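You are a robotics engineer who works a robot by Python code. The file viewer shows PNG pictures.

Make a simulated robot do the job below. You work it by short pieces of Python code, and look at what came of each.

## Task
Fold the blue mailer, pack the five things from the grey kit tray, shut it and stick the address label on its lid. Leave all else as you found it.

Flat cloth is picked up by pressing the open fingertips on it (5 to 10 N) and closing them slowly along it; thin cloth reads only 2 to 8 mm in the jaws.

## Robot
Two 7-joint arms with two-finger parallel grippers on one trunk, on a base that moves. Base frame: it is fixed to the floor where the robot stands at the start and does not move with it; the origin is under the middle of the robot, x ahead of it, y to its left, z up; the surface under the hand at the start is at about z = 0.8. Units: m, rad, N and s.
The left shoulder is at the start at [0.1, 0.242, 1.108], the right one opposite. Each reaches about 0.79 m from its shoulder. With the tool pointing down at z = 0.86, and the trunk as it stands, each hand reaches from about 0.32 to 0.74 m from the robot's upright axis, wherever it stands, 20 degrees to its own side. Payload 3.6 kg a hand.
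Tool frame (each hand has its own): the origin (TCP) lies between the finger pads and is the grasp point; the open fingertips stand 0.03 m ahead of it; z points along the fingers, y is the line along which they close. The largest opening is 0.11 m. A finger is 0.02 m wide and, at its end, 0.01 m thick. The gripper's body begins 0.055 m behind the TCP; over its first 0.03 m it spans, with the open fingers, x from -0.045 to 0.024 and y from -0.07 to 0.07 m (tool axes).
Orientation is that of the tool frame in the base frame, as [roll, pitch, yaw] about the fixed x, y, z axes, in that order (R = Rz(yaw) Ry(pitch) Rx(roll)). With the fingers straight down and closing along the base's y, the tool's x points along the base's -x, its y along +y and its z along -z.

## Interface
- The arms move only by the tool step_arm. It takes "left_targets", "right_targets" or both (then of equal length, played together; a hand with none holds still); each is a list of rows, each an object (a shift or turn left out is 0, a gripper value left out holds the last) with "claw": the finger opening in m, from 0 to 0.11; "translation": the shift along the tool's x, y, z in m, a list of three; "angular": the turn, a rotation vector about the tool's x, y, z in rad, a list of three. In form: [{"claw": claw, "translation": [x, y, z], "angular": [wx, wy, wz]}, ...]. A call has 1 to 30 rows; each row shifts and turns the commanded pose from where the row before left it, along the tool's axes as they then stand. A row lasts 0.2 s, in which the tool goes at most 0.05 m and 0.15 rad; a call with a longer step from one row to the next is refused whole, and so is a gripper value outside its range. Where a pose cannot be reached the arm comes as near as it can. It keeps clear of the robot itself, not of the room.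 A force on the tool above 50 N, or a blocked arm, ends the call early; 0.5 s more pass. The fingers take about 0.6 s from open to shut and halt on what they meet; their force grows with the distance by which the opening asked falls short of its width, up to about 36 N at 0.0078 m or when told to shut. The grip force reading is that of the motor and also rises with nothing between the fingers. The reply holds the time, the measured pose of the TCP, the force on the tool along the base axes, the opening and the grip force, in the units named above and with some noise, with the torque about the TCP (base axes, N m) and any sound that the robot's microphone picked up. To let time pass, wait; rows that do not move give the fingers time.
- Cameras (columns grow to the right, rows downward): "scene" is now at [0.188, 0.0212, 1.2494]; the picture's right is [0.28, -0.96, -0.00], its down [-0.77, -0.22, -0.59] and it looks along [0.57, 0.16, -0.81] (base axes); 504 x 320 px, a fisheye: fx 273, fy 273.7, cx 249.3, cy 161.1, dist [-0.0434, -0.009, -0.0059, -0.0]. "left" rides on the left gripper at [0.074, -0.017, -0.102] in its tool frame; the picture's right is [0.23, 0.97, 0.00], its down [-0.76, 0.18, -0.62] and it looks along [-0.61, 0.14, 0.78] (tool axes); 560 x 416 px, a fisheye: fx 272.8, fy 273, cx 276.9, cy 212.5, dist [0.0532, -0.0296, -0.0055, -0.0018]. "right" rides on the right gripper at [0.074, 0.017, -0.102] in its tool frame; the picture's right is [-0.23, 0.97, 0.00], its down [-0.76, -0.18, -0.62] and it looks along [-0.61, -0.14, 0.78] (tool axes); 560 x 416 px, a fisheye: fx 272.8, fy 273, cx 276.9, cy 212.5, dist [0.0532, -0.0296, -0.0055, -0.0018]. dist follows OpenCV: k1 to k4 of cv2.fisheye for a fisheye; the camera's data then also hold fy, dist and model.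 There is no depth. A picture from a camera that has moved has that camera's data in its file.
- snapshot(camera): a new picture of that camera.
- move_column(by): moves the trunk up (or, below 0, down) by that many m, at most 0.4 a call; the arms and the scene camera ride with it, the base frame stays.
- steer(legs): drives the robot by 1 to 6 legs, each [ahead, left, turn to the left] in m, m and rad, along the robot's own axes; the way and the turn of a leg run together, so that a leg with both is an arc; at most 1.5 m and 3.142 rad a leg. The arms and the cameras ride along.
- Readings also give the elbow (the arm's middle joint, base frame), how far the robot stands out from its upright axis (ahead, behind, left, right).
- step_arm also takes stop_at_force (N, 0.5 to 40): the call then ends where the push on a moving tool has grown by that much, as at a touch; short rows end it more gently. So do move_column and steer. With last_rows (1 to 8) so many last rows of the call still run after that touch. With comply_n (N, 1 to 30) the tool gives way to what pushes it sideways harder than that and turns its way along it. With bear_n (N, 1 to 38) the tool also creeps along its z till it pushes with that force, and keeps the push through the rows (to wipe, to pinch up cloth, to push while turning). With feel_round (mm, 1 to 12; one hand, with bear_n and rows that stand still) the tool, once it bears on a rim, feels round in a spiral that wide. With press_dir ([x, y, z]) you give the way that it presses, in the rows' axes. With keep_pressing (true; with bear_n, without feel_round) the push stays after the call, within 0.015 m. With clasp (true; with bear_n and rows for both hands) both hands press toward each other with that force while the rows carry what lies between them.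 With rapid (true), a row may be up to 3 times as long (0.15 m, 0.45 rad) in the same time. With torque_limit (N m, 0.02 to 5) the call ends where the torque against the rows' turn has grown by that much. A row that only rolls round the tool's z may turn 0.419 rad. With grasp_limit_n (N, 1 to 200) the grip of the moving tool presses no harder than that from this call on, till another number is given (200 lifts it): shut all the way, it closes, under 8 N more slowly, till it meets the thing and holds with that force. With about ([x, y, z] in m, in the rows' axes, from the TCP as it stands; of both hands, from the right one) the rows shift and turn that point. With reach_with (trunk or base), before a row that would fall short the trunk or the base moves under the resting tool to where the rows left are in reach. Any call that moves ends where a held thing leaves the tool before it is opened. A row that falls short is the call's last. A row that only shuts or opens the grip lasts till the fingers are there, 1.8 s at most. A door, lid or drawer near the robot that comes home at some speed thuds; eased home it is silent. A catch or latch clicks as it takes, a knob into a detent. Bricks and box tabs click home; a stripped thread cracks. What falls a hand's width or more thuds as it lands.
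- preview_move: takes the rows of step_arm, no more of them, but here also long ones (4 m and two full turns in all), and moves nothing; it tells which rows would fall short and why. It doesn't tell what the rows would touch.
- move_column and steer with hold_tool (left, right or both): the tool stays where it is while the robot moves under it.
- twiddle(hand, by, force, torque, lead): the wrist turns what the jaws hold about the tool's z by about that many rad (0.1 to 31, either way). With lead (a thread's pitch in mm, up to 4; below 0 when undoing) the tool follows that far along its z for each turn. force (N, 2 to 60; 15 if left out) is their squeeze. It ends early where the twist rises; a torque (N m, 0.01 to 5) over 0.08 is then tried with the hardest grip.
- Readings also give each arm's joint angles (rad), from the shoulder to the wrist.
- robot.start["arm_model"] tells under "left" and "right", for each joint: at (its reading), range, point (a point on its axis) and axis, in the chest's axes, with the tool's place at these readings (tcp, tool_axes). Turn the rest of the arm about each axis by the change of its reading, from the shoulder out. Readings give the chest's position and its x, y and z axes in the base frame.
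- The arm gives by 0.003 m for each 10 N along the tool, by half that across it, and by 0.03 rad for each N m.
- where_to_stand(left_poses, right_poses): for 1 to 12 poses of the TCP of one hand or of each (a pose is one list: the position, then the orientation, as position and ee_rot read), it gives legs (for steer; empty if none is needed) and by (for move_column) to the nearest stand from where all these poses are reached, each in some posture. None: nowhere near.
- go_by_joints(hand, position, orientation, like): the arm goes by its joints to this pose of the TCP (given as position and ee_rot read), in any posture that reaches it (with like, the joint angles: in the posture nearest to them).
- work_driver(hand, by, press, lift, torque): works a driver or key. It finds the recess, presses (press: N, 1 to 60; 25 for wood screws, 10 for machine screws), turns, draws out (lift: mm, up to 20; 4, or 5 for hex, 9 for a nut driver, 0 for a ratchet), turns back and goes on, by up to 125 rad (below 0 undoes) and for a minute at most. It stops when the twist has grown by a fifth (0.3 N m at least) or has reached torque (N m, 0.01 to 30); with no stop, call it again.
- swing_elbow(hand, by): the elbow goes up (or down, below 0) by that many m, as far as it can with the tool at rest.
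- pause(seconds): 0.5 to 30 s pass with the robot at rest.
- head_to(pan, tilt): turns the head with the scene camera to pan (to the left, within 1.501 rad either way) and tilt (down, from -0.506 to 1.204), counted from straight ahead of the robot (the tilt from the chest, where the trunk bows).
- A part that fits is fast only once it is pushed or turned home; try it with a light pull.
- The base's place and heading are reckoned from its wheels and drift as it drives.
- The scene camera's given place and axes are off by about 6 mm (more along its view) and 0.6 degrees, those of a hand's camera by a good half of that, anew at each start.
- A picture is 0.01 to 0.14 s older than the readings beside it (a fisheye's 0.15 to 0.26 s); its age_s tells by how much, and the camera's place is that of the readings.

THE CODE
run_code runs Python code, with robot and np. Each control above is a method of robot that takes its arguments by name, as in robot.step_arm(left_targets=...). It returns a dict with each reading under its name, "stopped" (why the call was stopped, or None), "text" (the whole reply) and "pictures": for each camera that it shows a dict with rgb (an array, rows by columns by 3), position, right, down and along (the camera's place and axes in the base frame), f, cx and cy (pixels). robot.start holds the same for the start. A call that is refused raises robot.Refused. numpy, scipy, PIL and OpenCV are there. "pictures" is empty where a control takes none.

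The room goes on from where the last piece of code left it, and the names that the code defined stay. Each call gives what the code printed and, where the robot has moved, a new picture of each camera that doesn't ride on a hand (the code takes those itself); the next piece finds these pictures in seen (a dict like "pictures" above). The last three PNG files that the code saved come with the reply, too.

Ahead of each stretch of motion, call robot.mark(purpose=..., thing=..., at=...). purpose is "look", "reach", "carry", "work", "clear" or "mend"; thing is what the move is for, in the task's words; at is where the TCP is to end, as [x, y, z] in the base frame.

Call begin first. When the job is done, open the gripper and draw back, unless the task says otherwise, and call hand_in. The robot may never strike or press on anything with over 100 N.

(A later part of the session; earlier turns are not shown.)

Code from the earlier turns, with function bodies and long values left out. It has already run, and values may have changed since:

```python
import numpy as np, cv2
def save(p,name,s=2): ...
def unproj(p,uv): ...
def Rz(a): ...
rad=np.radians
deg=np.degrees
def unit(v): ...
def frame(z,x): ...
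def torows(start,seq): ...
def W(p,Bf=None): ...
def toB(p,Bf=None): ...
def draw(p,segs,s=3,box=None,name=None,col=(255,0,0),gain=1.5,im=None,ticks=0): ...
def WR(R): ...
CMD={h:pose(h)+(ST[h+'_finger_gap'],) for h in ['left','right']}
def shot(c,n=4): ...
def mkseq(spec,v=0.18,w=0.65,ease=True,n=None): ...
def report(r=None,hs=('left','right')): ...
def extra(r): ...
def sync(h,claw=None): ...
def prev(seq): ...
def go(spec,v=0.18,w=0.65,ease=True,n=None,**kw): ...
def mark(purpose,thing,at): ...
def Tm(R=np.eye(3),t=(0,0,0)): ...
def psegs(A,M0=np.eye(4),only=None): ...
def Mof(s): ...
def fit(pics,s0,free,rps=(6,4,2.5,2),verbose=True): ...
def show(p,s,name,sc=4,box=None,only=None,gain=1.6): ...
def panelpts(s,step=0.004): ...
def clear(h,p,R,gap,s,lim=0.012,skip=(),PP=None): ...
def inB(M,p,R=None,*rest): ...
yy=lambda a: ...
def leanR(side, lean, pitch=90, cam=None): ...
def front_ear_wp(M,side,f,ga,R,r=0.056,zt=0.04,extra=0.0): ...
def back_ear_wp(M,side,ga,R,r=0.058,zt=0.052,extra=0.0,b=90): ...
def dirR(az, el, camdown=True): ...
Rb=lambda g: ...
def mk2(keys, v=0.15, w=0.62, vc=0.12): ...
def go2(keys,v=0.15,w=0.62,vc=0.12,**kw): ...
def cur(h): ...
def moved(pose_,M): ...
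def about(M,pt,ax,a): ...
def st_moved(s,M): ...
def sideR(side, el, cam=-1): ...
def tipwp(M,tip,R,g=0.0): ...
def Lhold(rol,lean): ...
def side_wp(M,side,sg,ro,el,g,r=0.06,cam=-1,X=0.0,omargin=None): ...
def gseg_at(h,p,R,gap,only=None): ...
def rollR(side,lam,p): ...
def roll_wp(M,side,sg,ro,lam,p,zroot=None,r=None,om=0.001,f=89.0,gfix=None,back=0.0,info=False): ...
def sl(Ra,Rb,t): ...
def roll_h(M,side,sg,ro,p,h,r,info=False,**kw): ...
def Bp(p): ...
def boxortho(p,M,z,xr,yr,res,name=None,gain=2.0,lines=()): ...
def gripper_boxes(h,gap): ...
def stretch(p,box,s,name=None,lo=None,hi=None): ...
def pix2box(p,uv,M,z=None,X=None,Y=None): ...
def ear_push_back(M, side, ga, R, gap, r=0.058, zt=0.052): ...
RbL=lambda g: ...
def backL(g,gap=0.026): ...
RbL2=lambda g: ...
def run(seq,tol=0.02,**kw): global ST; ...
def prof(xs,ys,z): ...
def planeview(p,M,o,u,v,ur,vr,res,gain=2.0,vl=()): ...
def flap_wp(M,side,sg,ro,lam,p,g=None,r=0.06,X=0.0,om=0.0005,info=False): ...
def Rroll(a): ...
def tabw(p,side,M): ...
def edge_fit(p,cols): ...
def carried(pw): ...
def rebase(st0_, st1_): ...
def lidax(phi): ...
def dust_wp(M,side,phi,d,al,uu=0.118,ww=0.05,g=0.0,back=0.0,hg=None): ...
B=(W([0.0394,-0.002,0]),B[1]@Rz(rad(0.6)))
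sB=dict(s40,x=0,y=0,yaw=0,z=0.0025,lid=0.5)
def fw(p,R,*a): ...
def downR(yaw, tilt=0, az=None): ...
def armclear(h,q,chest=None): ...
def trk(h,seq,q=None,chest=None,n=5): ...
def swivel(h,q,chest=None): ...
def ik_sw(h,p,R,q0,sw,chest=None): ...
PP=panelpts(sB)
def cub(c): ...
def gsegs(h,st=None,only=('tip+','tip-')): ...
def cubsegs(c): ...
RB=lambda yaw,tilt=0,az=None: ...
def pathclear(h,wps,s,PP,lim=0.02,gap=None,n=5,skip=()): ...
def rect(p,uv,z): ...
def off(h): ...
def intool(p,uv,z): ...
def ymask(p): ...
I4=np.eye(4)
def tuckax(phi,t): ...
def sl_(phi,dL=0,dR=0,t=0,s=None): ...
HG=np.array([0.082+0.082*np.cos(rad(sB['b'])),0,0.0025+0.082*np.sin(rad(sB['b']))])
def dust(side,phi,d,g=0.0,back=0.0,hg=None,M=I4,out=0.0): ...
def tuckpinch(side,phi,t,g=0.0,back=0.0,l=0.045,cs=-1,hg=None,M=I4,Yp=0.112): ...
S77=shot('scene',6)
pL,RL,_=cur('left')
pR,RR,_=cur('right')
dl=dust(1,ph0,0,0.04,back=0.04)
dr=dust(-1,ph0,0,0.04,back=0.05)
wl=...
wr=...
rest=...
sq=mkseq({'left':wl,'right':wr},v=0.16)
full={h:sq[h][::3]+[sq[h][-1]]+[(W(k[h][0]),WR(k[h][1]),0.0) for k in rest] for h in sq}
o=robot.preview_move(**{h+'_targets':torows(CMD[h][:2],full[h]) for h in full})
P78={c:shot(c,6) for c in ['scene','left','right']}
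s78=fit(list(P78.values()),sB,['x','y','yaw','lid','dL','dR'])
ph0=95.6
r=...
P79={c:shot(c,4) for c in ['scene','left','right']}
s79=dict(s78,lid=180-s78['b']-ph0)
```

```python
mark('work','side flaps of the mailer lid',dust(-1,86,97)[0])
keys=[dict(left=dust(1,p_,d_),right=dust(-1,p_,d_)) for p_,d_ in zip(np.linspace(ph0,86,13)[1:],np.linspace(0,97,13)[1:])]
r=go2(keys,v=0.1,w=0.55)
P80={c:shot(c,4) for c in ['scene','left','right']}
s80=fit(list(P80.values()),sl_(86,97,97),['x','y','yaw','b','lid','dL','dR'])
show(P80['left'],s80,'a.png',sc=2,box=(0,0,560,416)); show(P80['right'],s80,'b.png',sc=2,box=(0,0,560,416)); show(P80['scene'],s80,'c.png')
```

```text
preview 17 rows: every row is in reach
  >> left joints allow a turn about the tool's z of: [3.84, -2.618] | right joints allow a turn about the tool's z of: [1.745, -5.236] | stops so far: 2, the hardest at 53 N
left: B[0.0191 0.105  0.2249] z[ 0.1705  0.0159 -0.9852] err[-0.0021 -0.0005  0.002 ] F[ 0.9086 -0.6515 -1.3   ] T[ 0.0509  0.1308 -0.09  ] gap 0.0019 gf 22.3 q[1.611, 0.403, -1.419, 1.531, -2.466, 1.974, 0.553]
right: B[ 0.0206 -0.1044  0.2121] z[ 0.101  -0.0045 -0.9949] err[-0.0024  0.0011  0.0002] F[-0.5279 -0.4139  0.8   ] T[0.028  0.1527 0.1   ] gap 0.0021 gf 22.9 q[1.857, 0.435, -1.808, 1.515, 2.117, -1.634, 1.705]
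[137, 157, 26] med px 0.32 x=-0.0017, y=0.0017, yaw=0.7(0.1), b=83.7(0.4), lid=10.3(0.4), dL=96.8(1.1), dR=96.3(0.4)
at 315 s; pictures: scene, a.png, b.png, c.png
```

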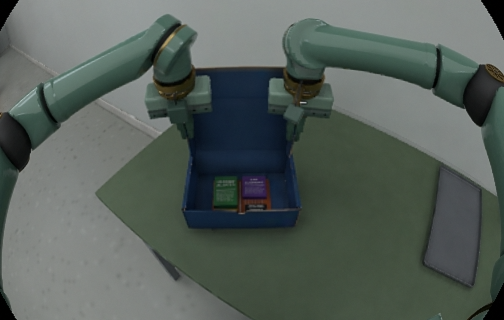

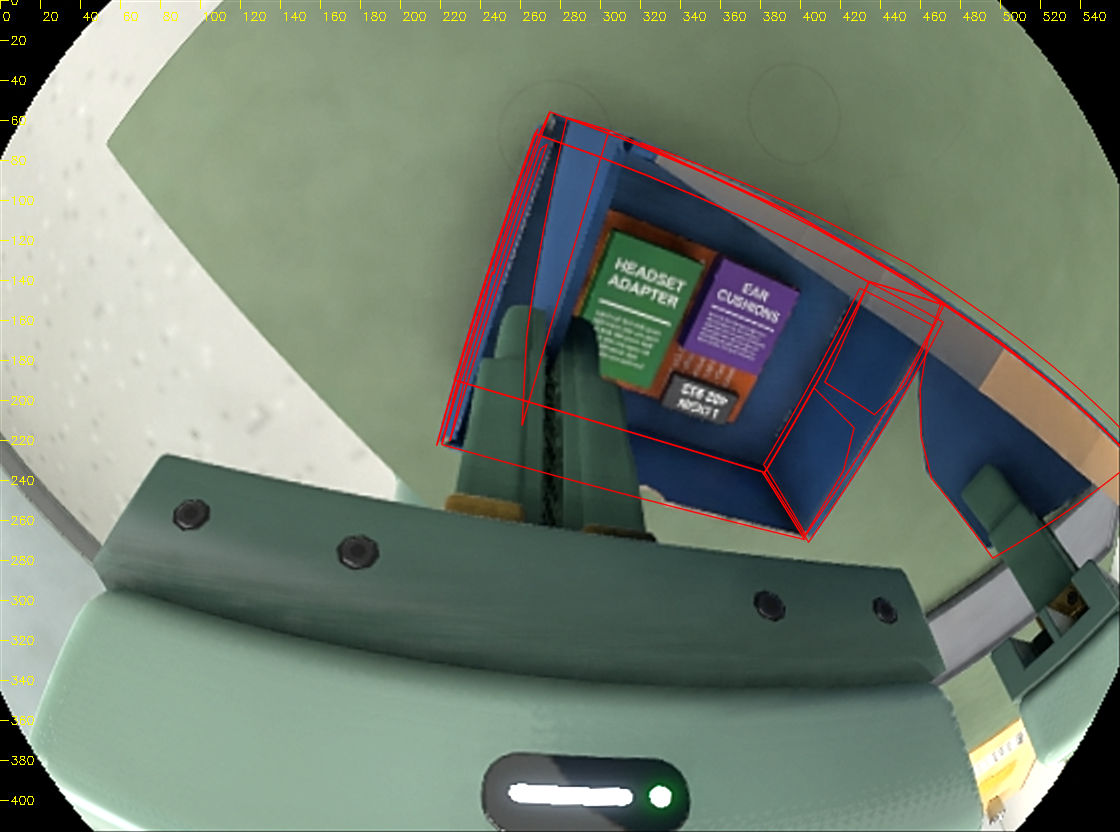

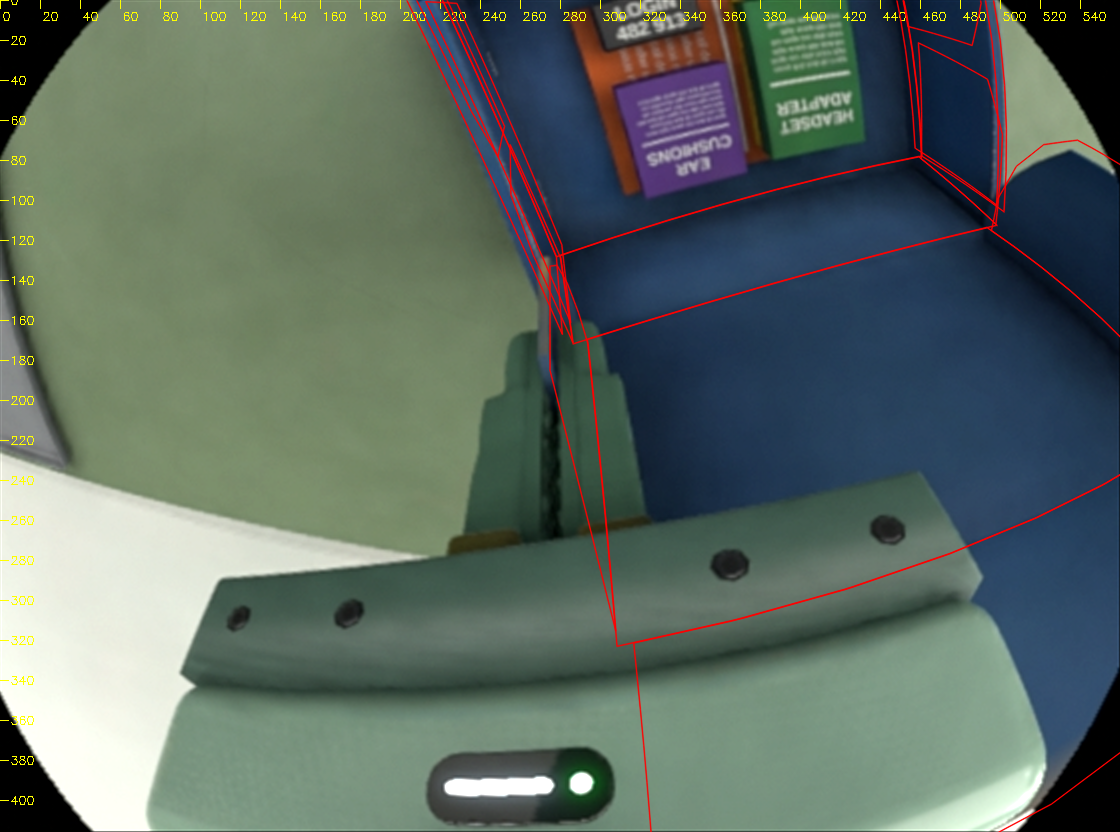

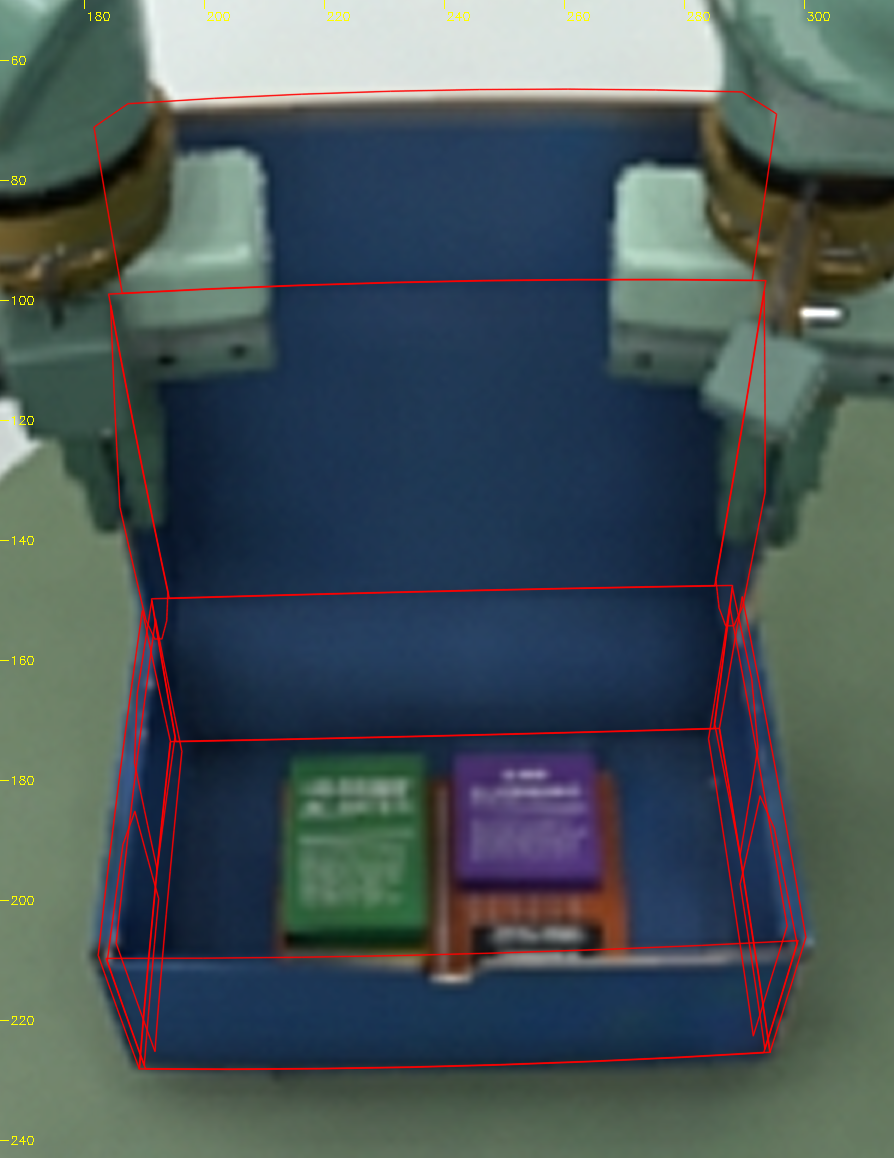

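```python
def dustL(phi,d,lag,g,back=0.0,out=0.0):
    p=dust(1,phi,d,out=out)[0]; R=dust(1,phi+lag,d)[1]; return (p-back*R[:,2],R,g)
def lidkeys(lagmax,pe=44):
    ks=[]
    for p_ in np.linspace(86,pe,9)[1:]:
        f=np.clip((80-p_)/(80-pe),0,1); ks.append(dict(left=dustL(p_,98,lagmax*f,0.006),right=dust(-1,p_,97,0.0)))
    return ks
for lag in [10,13,16]:
    ks=lidkeys(lag); s=sl_(44,96,97); P_=panelpts(s)
    print(lag,clear('left',*ks[-1]['left'],s,lim=0.015,PP=P_,skip=('dL',))); prev(mk2(ks,v=0.08,w=0.45)); trk('left',[k['left'] for k in ks][3::2])
print(clear('right',*ks[-1]['right'],s,lim=0.015,PP=P_,skip=('dR',)))
```

```text
10 [('cam', 'tuck', 0.0118)]
preview 10 rows: every row is in reach
   [ 1.49  0.53 -1.47  1.95 -2.81  1.88  0.91] err 0.0 elbow [0.274 0.869 1.147] d 0.386 sheet 0.793
   [ 1.63  0.54 -1.77  2.07 -2.86  1.69  1.26] err 0.0 elbow [0.275 0.874 1.18 ] d 0.357 sheet 0.772
   [ 2.02  0.28 -2.36  2.14 -2.86  1.36  1.97] err 0.0 elbow [0.321 0.819 1.28 ] d 0.34 sheet 0.756
13 [('body', 'tuck', 0.0148), ('wrist', 'tuck', 0.0132)]
preview 10 rows: every row is in reach
   [ 1.49  0.52 -1.47  1.93 -2.79  1.88  0.9 ] err 0.0 elbow [0.275 0.868 1.148] d 0.389 sheet 0.795
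   [ 1.57  0.55 -1.69  2.05 -2.86  1.75  1.17] err 0.0 elbow [0.272 0.874 1.165] d 0.361 sheet 0.775
   [ 1.88  0.41 -2.18  2.12 -2.86  1.47  1.72] err 0.0 elbow [0.303 0.849 1.241] d 0.344 sheet 0.759
16 [('body', 'tuck', 0.0094), ('arm', 'tuck', 0.0136), ('wrist', 'tuck', 0.0109)]
preview 10 rows: every row is in reach
   [ 1.49  0.52 -1.46  1.92 -2.76  1.89  0.88] err 0.0 elbow [0.276 0.868 1.149] d 0.393 sheet 0.797
   [ 1.51  0.55 -1.61  2.03 -2.86  1.8   1.08] err 0.0 elbow [0.27  0.873 1.151] d 0.366 sheet 0.778
   [ 1.75  0.48 -2.01  2.1  -2.86  1.56  1.52] err 0.0 elbow [0.289 0.864 1.207] d 0.349 sheet 0.763
[('bump', 'tuck', 0.0117)]
at 315 s; pictures: scene
```

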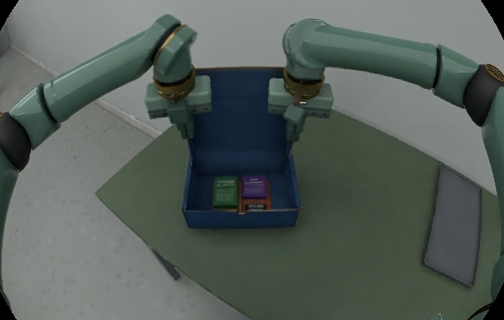

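```python
mark('work','mailer lid',dust(-1,44,97)[0])
r=go2(lidkeys(14),v=0.07,w=0.38)
P81={c:shot(c,4) for c in ['scene','left','right']}
s81=fit(list(P81.values()),sl_(44,96,97),['x','y','yaw','b','lid','dL','dR'])
show(P81['left'],s81,'a.png',sc=2,box=(0,0,560,416)); show(P81['right'],s81,'b.png',sc=2,box=(0,0,560,416),gain=2); show(P81['scene'],s81,'c.png')
```

```text
preview 11 rows: every row is in reach
  >> left joints allow a turn about the tool's z of: [5.236, -1.396] | right joints allow a turn about the tool's z of: [1.92, -5.934] | stops so far: 2, the hardest at 53 N
left: B[-0.0554  0.1052  0.144 ] z[ 0.6171  0.0115 -0.7868] err[-0.0012  0.0007  0.0018] F[-0.9942  0.4708  1.4   ] T[0.058  0.0057 0.01  ] gap 0.0062 gf 0.5 q[1.836, 0.449, -2.103, 2.131, -2.862, 1.513, 1.632]
right: B[-0.0463 -0.1059  0.1376] z[ 0.7484 -0.0022 -0.6633] err[-0.0007 -0.0004  0.0024] F[ 0.5901 -2.4923  3.5   ] T[-0.1365 -0.3116 -0.14  ] gap 0.0021 gf 22.1 q[1.684, 0.511, -2.066, 2.178, 0.955, -1.744, 2.656]
[84, 158, 13] med px 0.11 x=0.0044, y=0.0010, yaw=0.4(0.1), b=89.5(0.2), lid=45.7(0.3), dL=124.5(5.6), dR=104.8(2.7)
at 318 s; pictures: scene, a.png, b.png, c.png
```

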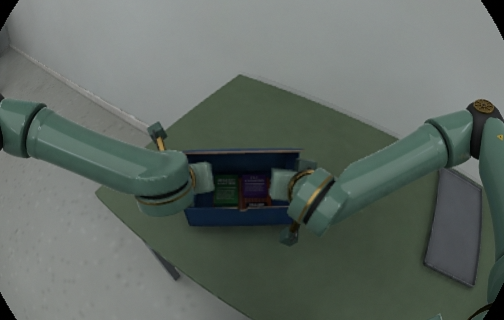

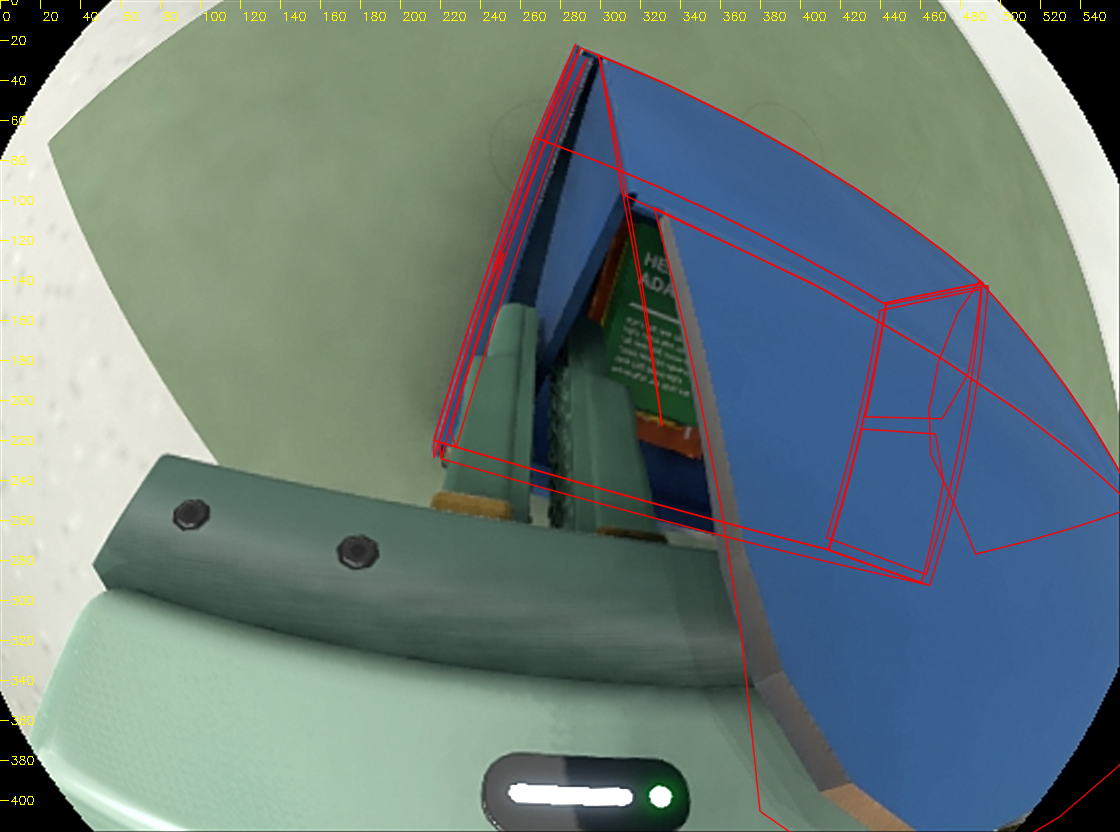

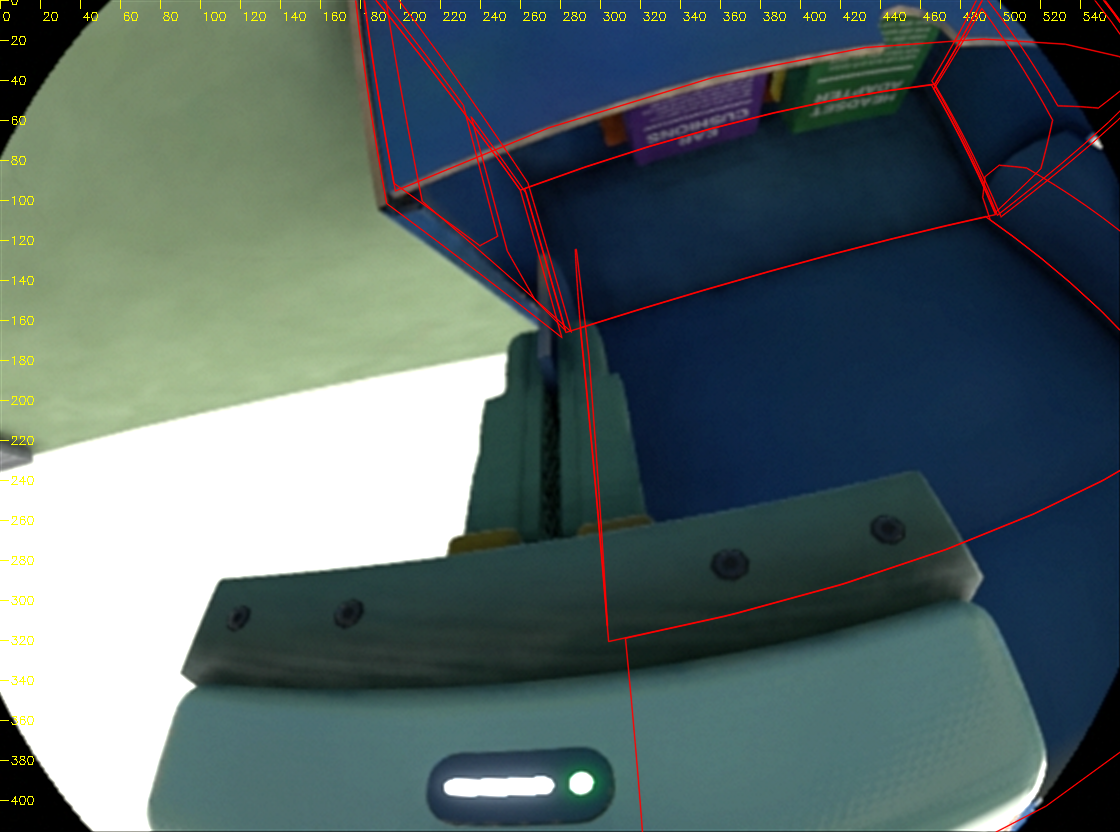

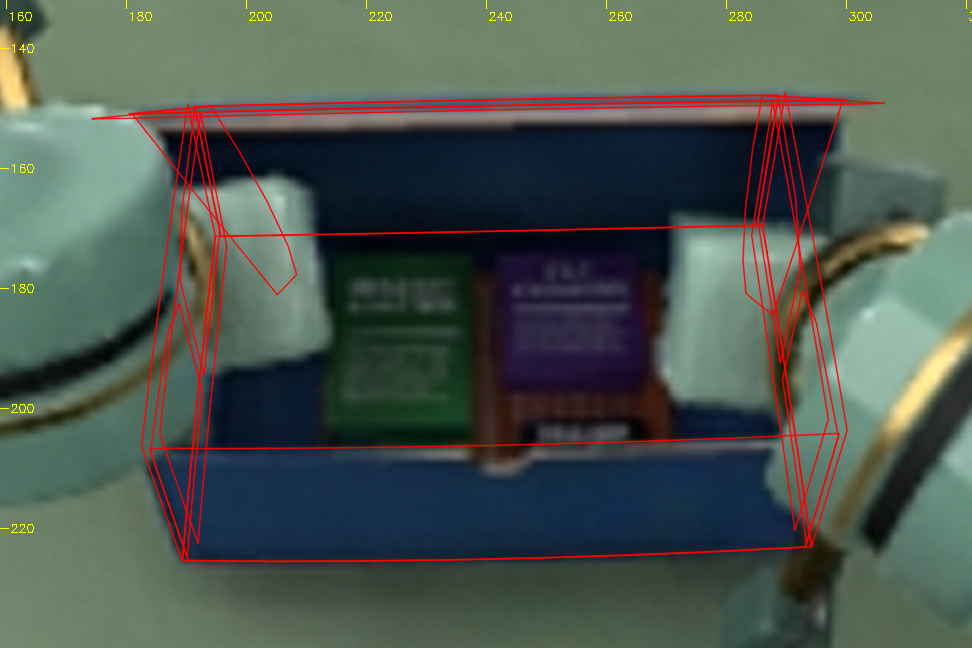

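```python
s81=fit(list(P81.values()),dict(s81,dL=96,dR=96),['x','y','yaw','b','lid','tuck'])
def lidstate(s):
    M=Tm(Rz(rad(s['yaw'])),(s['x'],s['y'],0)); hg=np.array([0.082+0.082*np.cos(rad(s['b'])),0,0.0025+0.082*np.sin(rad(s['b']))]); return M,hg,180-s['b']-s['lid']
M81,hg81,ph81=lidstate(s81); print(hg81,ph81)
s81c=dict(s81,dL=89.5); P_=panelpts(s81c)
pL,RL,_=cur('left')
tk=lambda phi,t,g,back=0.0: tuckpinch(1,phi,t,g,back,l=0.05,cs=-1,hg=hg81,M=M81,Yp=0.119)
t0=s81['tuck']; k1=tk(ph81,t0,0.035,0.04)
wl=[(pL+[0,0.004,0]-0.008*RL[:,2],RL,0.016,0.06),(pL+[0,0.012,0]-0.034*RL[:,2],RL,0.022,0.1),(pL+[0,0.05,0]-0.04*RL[:,2],sl(RL,k1[1],0.08),0.028),(np.array([-0.08,0.195,0.19]),sl(RL,k1[1],0.4),0.035),(k1[0]+[0,0.025,-0.005],sl(RL,k1[1],0.8),0.035),k1]
pathclear('left',[cur('left')]+wl+[tk(ph81,t0,0.03)],s81c,P_,0.015,n=7,skip=('dL',)); o=trk('left',wl+[tk(ph81,t0,0),tk(41,45,0),tk(38,90,0)],n=6)
sq=mkseq({'left':wl},v=0.15,w=0.62); prev(sq)
```

```text
[79, 157, 13] med px 0.11 x=0.0044, y=0.0010, yaw=0.4(0.1), b=89.5(0.3), lid=45.7(0.4), tuck=45.2(12.6)
[0.0828 0.     0.0845] 44.86739124159029
left near: {('fing+', 'tuck'): -0.0081, ('root+', 'tuck'): -0.0078, ('fing-', 'tuck'): 0.0052, ('root-', 'tuck'): -0.0015, ('body', 'tuck'): -0.0182, ('bump', 'tuck'): 0.0144, ('tip+', 'tuck'): 0.015, ('tip-', 'tuck'): 0.015}
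   [ 1.85  0.46 -2.1   2.15 -2.86  1.52  1.63] err 0.0 elbow [0.291 0.859 1.23 ] d 0.338 sheet 0.762
   [ 1.91  0.5  -2.1   2.24 -2.84  1.56  1.62] err 0.0 elbow [0.28  0.866 1.246] d 0.315 sheet 0.763
   [ 1.9   0.75 -2.09  2.31 -2.8   1.34  1.57] err 0.0 elbow [0.215 0.908 1.236] d 0.296 sheet 0.82
   [ 1.87  1.17 -2.06  2.2  -1.95  0.55  1.03] err 0.0 elbow [0.09  0.937 1.214] d 0.326 sheet 0.829
   [ 1.24  1.14 -1.49  1.82 -0.61  0.83 -0.43] err 0.0 elbow [0.087 0.93  1.134] d 0.415 sheet 0.829
   [ 1.09  0.99 -1.39  1.63 -0.44  1.13 -0.7 ] err 0.0 elbow [0.118 0.917 1.095] d 0.454 sheet 0.829
   [ 1.1   0.92 -1.4   1.67 -0.41  1.   -0.64] err 0.0 elbow [0.137 0.911 1.086] d 0.446 sheet 0.829
   [ 1.06  0.93 -1.39  1.68 -0.43  1.   -0.73] err 0.0 elbow [0.132 0.909 1.08 ] d 0.445 sheet 0.829
   [ 0.89  0.82 -1.22  1.5  -0.61  1.12 -1.57] err 0.0 elbow [0.141 0.887 1.04 ] d 0.478 sheet 0.829
preview 17 rows: every row is in reach
at 318 s; pictures: scene
```

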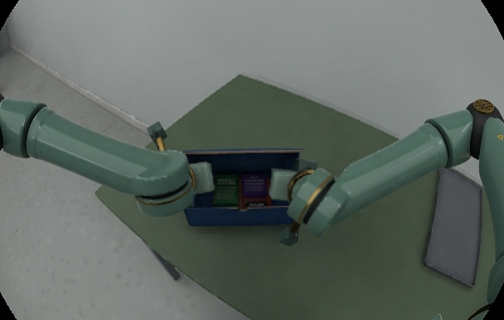

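```python
s81=dict(s81,tuck=1.0); s81c=dict(s81,dL=89.5); P_=panelpts(s81c); t0=1.0; k1=tk(ph81,t0,0.035,0.04)
wl=[(pL+[0,0.004,0]-0.008*RL[:,2],RL,0.016,0.06),(pL+[0,0.016,0]-0.032*RL[:,2],RL,0.022,0.1),(pL+[0,0.062,0]-0.038*RL[:,2],sl(RL,k1[1],0.06),0.028),(np.array([-0.078,0.198,0.195]),sl(RL,k1[1],0.35),0.035),(k1[0]+[0,0.028,-0.005],sl(RL,k1[1],0.78),0.035),k1]
w_=pathclear('left',[cur('left')]+wl+[tk(ph81,t0,0.03)],s81c,P_,0.015,n=7,skip=('dL',)); o=trk('left',wl,n=6)
if min(list(w_.values())+[1])>0.004:
    mark('reach','tuck flap of the mailer lid',tk(ph81,t0,0)[0])
    r=go({'left':wl},v=0.15,w=0.6); report(hs=['right'])
    P82={c:shot(c,4) for c in ['scene','left','right']}
    s82=fit(list(P82.values()),s81c,['x','y','yaw','b','lid','tuck'])
    show(P82['left'],s82,'a.png',sc=2,box=(0,0,560,416)); show(P82['scene'],s82,'c.png')
```

```text
left near: {('body', 'tuck'): 0.0097, ('arm', 'tuck'): 0.0133, ('wrist', 'tuck'): 0.0107, ('tip-', 'tuck'): 0.015}
   [ 1.85  0.46 -2.1   2.15 -2.86  1.52  1.63] err 0.0 elbow [0.291 0.859 1.23 ] d 0.338 sheet 0.762
   [ 1.9   0.51 -2.1   2.24 -2.84  1.55  1.62] err 0.0 elbow [0.277 0.868 1.245] d 0.315 sheet 0.767
   [ 1.91  0.76 -2.09  2.3  -2.76  1.36  1.55] err 0.0 elbow [0.211 0.909 1.238] d 0.299 sheet 0.826
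   [ 1.84  1.11 -1.92  2.15 -1.89  0.85  1.13] err 0.0 elbow [0.108 0.937 1.214] d 0.337 sheet 0.829
   [ 1.42  1.11 -1.54  1.76 -0.75  1.    0.32] err 0.0 elbow [0.106 0.934 1.157] d 0.428 sheet 0.829
   [ 1.2   1.   -1.42  1.64 -0.41  1.12  0.15] err 0.0 elbow [0.125 0.922 1.113] d 0.451 sheet 0.829
preview 20 rows: every row is in reach
  >> left joints allow a turn about the tool's z of: [3.491, -3.491] | stops so far: 2, the hardest at 53 N
left: B[-0.0661  0.1597  0.2352] z[ 0.009  -1.      0.0013] err[-0.0019  0.0001  0.0025] F[0.2664 0.0952 0.3   ] T[ 0.0048 -0.0133  0.    ] gap 0.0353 gf 0.1 q[1.25, 1.016, -1.496, 1.66, -0.36, 1.108, 0.11]
right: B[-0.0469 -0.1059  0.1372] z[ 0.7493 -0.0042 -0.6622] err[-0.0013 -0.0003  0.002 ] F[ 0.0999 -0.4899  3.7   ] T[-0.1037 -0.1722 -0.02  ] gap 0.0021 gf 21.9 q[1.681, 0.51, -2.068, 2.178, 0.953, -1.747, 2.658]
[101, 25, 7] med px 0.22 x=0.0040, y=0.0016, yaw=0.6(0.3), b=85.5(2.9), lid=51.5(3.9), tuck=-3.4(1.1)
at 322 s; pictures: scene, a.png, c.png
```

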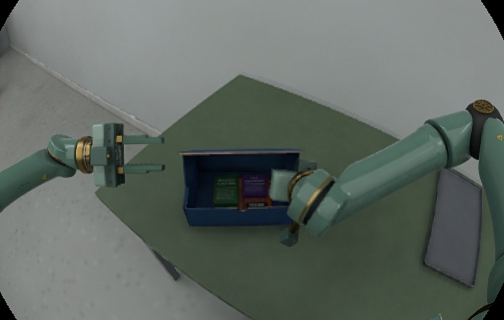

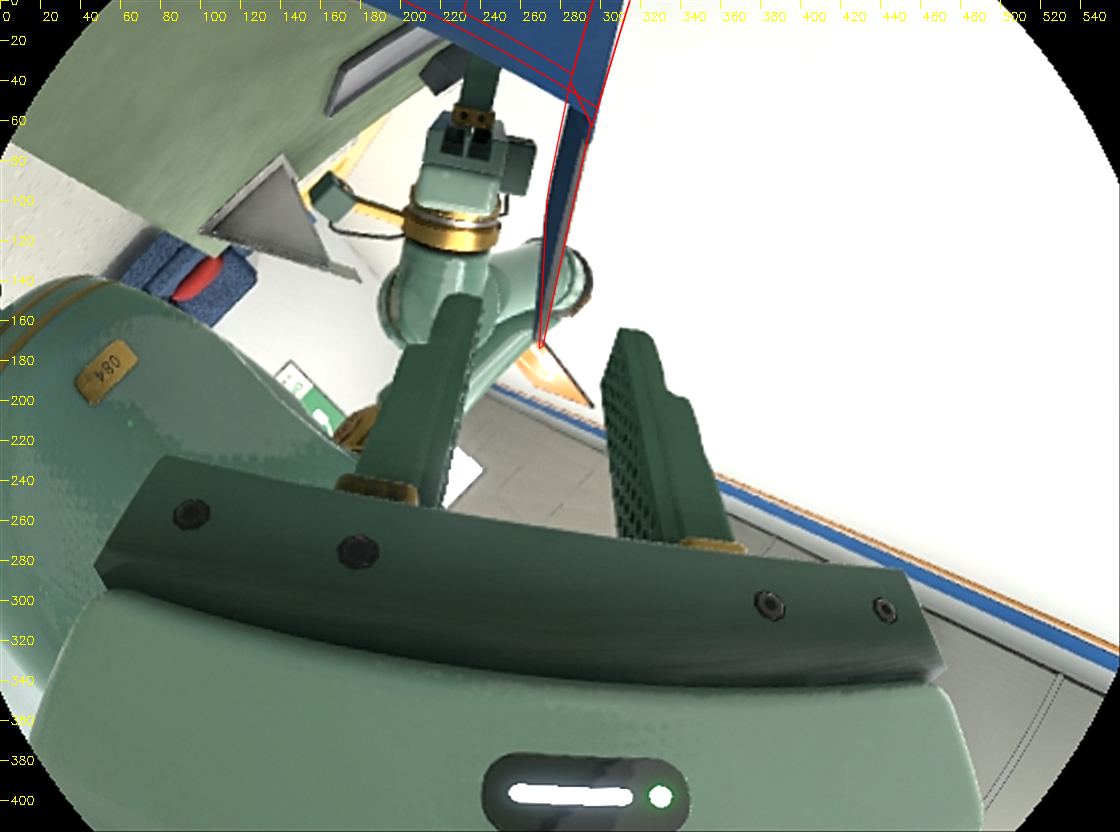

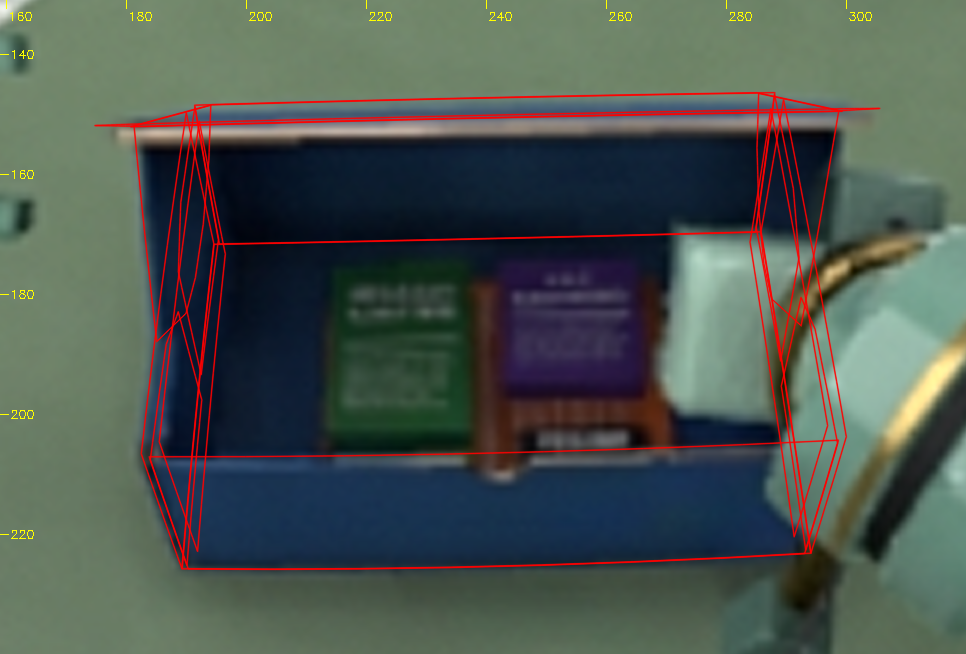

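```python
draw(P82['left'],psegs(s81c,Mof(s81c),['lid','tuck','dL']),7,(200,0,340,190),'a.png',gain=2.2,ticks=10)
def onY(p,uv,Yb):
    d=unproj(p,uv)@B[1]; o_=toB(p['position']); return o_+d*((Yb-o_[1])/d[:,1])[:,None]
u_,n_=lidax(ph81); K=hg81+M81[:3,3]+0.161*u_; print(K)
for uv,Yb in [((294,69),0.113),((292,72),0.109),((268.5,168),0.107)]:
    P=onY(P82['left'],uv,Yb)[0]; print(P,'u',round((P-K)@u_,4),'n',round((P-K)@n_,4))
```

```text
[-0.0269  0.001   0.1981]
[-0.0289  0.113   0.1964] u 0.0002 n 0.0025
[-0.0307  0.109   0.1979] u 0.0025 n 0.0028
[-0.0739  0.107   0.241 ] u 0.0635 n 0.0027
at 322 s; pictures: a.png
```

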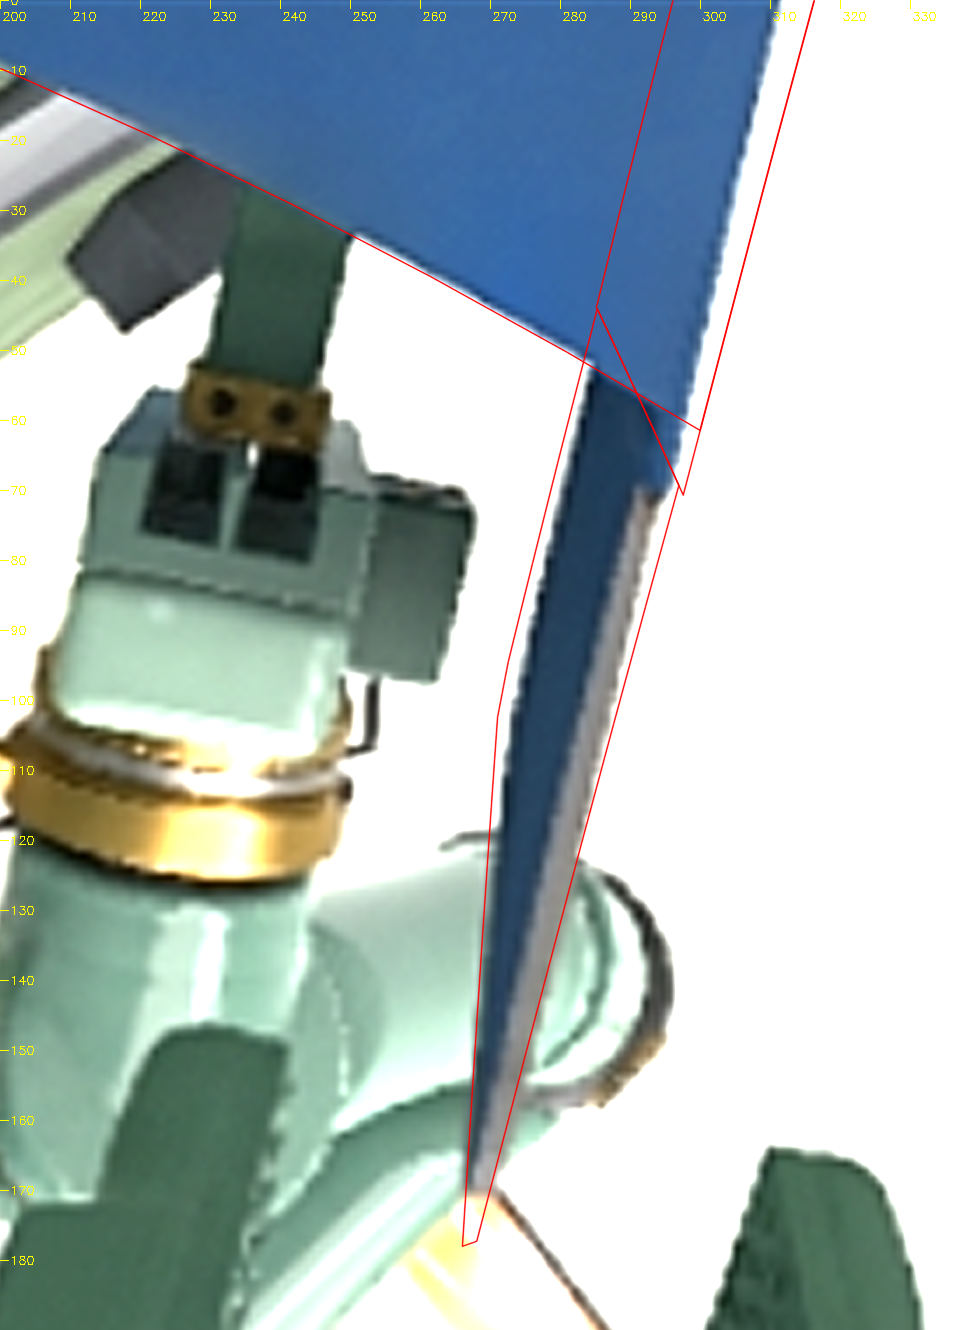

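```python
ph82=43.9
tk=lambda phi,t,g,back=0.0,l=0.049: tuckpinch(1,phi,t,g,back,l=l,cs=-1,hg=hg81,M=M81,Yp=0.118)
r=go({'left':[tk(ph82,0,0.03,0.02),tk(ph82,0,0.02)]},v=0.08)
if not r['stopped'] and np.linalg.norm(r['left_wrist_force'])<3:
    r=run({'left':[CMD['left'][:2]+(0.0,)]},grasp_limit_n=22); report()
def corner(phi,t,a=0.045,l=0.052,Y=0.0,M=I4,hg=None,gx=0.0,up=0.0):
    # fingertips' inner edges on the lid's top (a before the crease) and on the tuck flap (l past it)
    u,n=lidax(phi); av,m=tuckax(phi,t); K=(HG if hg is None else hg)+0.161*u
    P1=K-a*u-0.00115*n; P2=K+l*av+0.00115*m; y=unit(P2-P1); g=np.linalg.norm(P2-P1); z=np.array([-y[2],0,y[0]]); z*=-np.sign(z[2])
    return inB(M,(P1+P2)/2-(0.03+up)*z+[0,Y,0],frame(z,[0,-1,0]),g+gx)
for ph_,t_ in [(38,90),(34,98),(30,106),(25,106),(20,104)]:
    c=corner(ph_,t_,M=M81,hg=hg81); print(ph_,t_,c[0],deg(np.arcsin(-c[1][2,2])),c[2])
s_=dict(s81c,lid=180-s81['b']-ph82,tuck=0,dR=89.5); P_=panelpts(s_)
pR,RR,_=cur('right'); c1=corner(38,90,M=M81,hg=hg81,gx=0.016,up=0.05)
wr1=[(pR+[0,-0.004,0]-0.008*RR[:,2],RR,0.016,0.06),(pR+[0,-0.014,0]-0.040*RR[:,2],RR,0.022,0.1),(pR+[0,-0.07,0.0]-0.045*RR[:,2],sl(RR,c1[1],0.08),0.03),(np.array([-0.075,-0.2,0.195]),sl(RR,c1[1],0.35),0.05)]
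wr2=[(np.array([-0.062,-0.17,0.235]),sl(RR,c1[1],0.7),0.07),(np.array([-0.052,-0.08,0.245]),sl(RR,c1[1],0.95),0.085),c1]
pathclear('right',[cur('right')]+wr1,s_,P_,0.015,n=7,skip=('dR',)); o=trk('right',wr1+wr2+[corner(38,90,M=M81,hg=hg81),corner(20,104,M=M81,hg=hg81)],n=6)
```

```text
preview 4 rows: every row is in reach
  >> left joints allow a turn about the tool's z of: [3.665, -3.491] | stops so far: 2, the hardest at 53 N
left: B[-0.068   0.1192  0.2317] z[ 0.0094 -1.      0.0027] err[-0.0029  0.0007  0.0016] F[-0.3852 -0.8134 -0.2   ] T[0.0043 0.009  0.    ] gap 0.0201 gf 0.1 q[1.236, 0.944, -1.489, 1.703, -0.332, 0.972, 0.157]
  >> left joints allow a turn about the tool's z of: [3.665, -3.491] | stops so far: 2, the hardest at 53 N
left: B[-0.0662  0.1186  0.2327] z[ 0.0094 -1.      0.0028] err[-0.0011  0.      0.0026] F[ 2.9301 -1.0556  2.8   ] T[ 0.0314 -0.214  -0.01  ] gap 0.0018 gf 35.7 q[1.236, 0.944, -1.485, 1.705, -0.332, 0.972, 0.154]
right: B[-0.0464 -0.1056  0.1359] z[ 0.7507 -0.0042 -0.6606] err[-0.0008 -0.0001  0.0007] F[-1.3937  0.328   0.7   ] T[-0.0803 -0.4267  0.02  ] gap 0.0021 gf 22.4 q[1.679, 0.51, -2.07, 2.178, 0.948, -1.747, 2.66]
38 90 [-0.0438  0.0007  0.1795] 78.96769304816223 0.07038994956668172
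34 98 [-0.0493  0.0006  0.1676] 70.3798542015035 0.06558667400086071
30 106 [-0.0536  0.0006  0.1556] 61.695598942885745 0.060471883714222255
25 106 [-0.0592  0.0006  0.143 ] 56.69559894288576 0.06047188371422225
20 104 [-0.0642  0.0005  0.1305] 52.87734237126765 0.06177834077198569
right near: {('bump', 'tuck'): 0.011}
   [ 1.69  0.52 -2.07  2.2   0.97 -1.75  2.66] err 0.0 elbow [0.619 0.202 1.186] d 0.324 sheet 0.35
   [ 1.73  0.57 -2.06  2.33  1.04 -1.85  2.72] err 0.0 elbow [0.619 0.19  1.198] d 0.292 sheet 0.347
   [ 1.82  0.81 -2.15  2.42  0.89 -1.6   2.39] err 0.0 elbow [0.609 0.113 1.214] d 0.269 sheet 0.318
   [ 2.08  0.96 -2.23  2.39  1.1  -1.22  1.56] err 0.0 elbow [0.586 0.064 1.259] d 0.275 sheet 0.303
   [ 2.25  0.78 -2.19  2.19  1.71 -1.16  0.68] err 0.0 elbow [0.587 0.108 1.312] d 0.327 sheet 0.337
   [ 2.19  0.42 -2.07  1.91  2.06 -1.31  0.3 ] err 0.0 elbow [0.591 0.222 1.329] d 0.395 sheet 0.363
   [ 2.12  0.16 -2.02  1.71  2.13 -1.35  0.29] err 0.0 elbow [0.576 0.305 1.318] d 0.439 sheet 0.363
   [ 2.01  0.13 -2.07  1.66  2.01 -1.28  0.28] err 0.0 elbow [0.582 0.316 1.285] d 0.449 sheet 0.363
   [ 1.97  0.01 -2.25  1.94  1.31 -1.37  1.03] err 0.0 elbow [0.57  0.348 1.269] d 0.388 sheet 0.363
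at 325 s; pictures: scene
```

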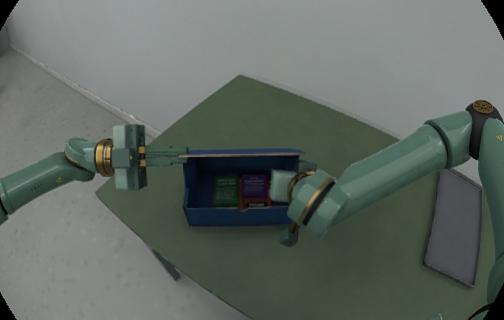

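```python
wr1=[(pR+[0,-0.004,0]-0.008*RR[:,2],RR,0.016),(pR+[0,-0.014,0]-0.036*RR[:,2],RR,0.022),(pR+[0,-0.07,0.0]-0.034*RR[:,2],sl(RR,c1[1],0.12),0.03),(np.array([-0.06,-0.2,0.19]),sl(RR,c1[1],0.38),0.05)]
mid=lambda a,b,t:(np.array(a[0])*(1-t)+np.array(b[0])*t,sl(a[1],b[1],t),a[2]*(1-t)+b[2]*t)
keys=[dict(right=wr1[0],left=tk(ph82,0,0),v=0.05),dict(right=wr1[1],left=tk(ph82,0,0),v=0.09),dict(right=wr1[2],left=tk(ph82,0,0)),dict(right=wr1[3],left=tk(ph82,0,0))]
path=[wr1[3]]+wr2; ts=np.linspace(0,90,10)[1:]
Rk=[mid(path[0],path[1],f) for f in np.linspace(0,1,7)[1:]]+[mid(path[1],path[2],f) for f in (1/3,2/3,1)]
for t_,rk in zip(ts,Rk): keys.append(dict(left=tk(ph82+(38-ph82)*t_/90,t_,0),right=rk))
keys.append(dict(left=tk(38,90,0),right=c1))
bad=1
for k,t_ in zip(keys[3:],[0]+list(ts)+[90]):
    s=dict(s_,lid=180-s_['b']-(ph82+(38-ph82)*t_/90),tuck=t_); Pq=panelpts(s)
    a=clear('right',*k['right'],s,lim=0.02,PP=Pq); b=clear('left',k['left'][0],k['left'][1],0.002,s,lim=0.012,PP=Pq,skip=('tuck',)); print(round(t_),a,b); bad=min([bad]+[x[2] for x in a])
w_=pathclear('right',[cur('right')]+wr1,s_,P_,0.015,n=7,skip=('dR',))
sq=mk2(keys,v=0.15,w=0.55); ok=prev(sq) and bad>0.008
if ok:
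    mark('work','tuck flap of the mailer lid',tk(38,90,0)[0])
    r=run(sq); report()
    P83={c:shot(c,4) for c in ['scene','left','right']}
    s83=fit(list(P83.values()),dict(s_,lid=180-s_['b']-38,tuck=90),['x','y','yaw','b','lid','tuck'])
    show(P83['left'],s83,'a.png',sc=2,box=(0,0,560,416)); show(P83['right'],s83,'b.png',sc=2,box=(0,0,560,416)); show(P83['scene'],s83,'c.png')
```

```text
0 [] []
10 [] []
20 [] []
30 [] []
40 [] []
50 [] []
60 [] []
70 [] []
80 [] [('fing-', 'dL', 0.0088)]
90 [] [('tip-', 'dL', 0.0054), ('fing-', 'dL', 0.0052)]
90 [] [('tip-', 'dL', 0.0054), ('fing-', 'dL', 0.0052)]
right near: {('bump', 'tuck'): 0.011}
preview 28 rows: every row is in reach
  >> left joints allow a turn about the tool's z of: [3.665, -3.491] | right joints allow a turn about the tool's z of: [1.396, -4.712] | stops so far: 2, the hardest at 53 N | stopped in row 10 (left hand): the held thing left the tool; the commanded pose is now the measured one
STOPPED stopped in row 10 (left hand): the held thing left the tool; the commanded pose is now the measured one
left: B[-0.0668  0.119   0.2317] z[ 0.0064 -1.      0.0027] err[0. 0. 0.] F[-0.4567  0.4375 -0.1   ] T[ 0.0224  0.0005 -0.03  ] gap 0.0 gf 28.1 q[1.227, 0.939, -1.491, 1.688, -0.333, 0.984, 0.148]
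right: B[-0.0647 -0.1943  0.1853] z[ 0.5989  0.1298 -0.7902] err[0. 0. 0.] F[ 0.0904 -0.0428  0.4   ] T[-0.0128 -0.0271  0.01  ] gap 0.0515 gf 0.1 q[1.969, 0.939, -2.171, 2.346, 1.033, -1.23, 1.62]
[46, 0, 48] med px 0.31 x=0.0099, y=-0.0041, yaw=3.7(0.2), b=89.5(30.0), lid=52.5(30.0), tuck=90.0(30.0)
at 327 s; pictures: scene, a.png, b.png, c.png
```

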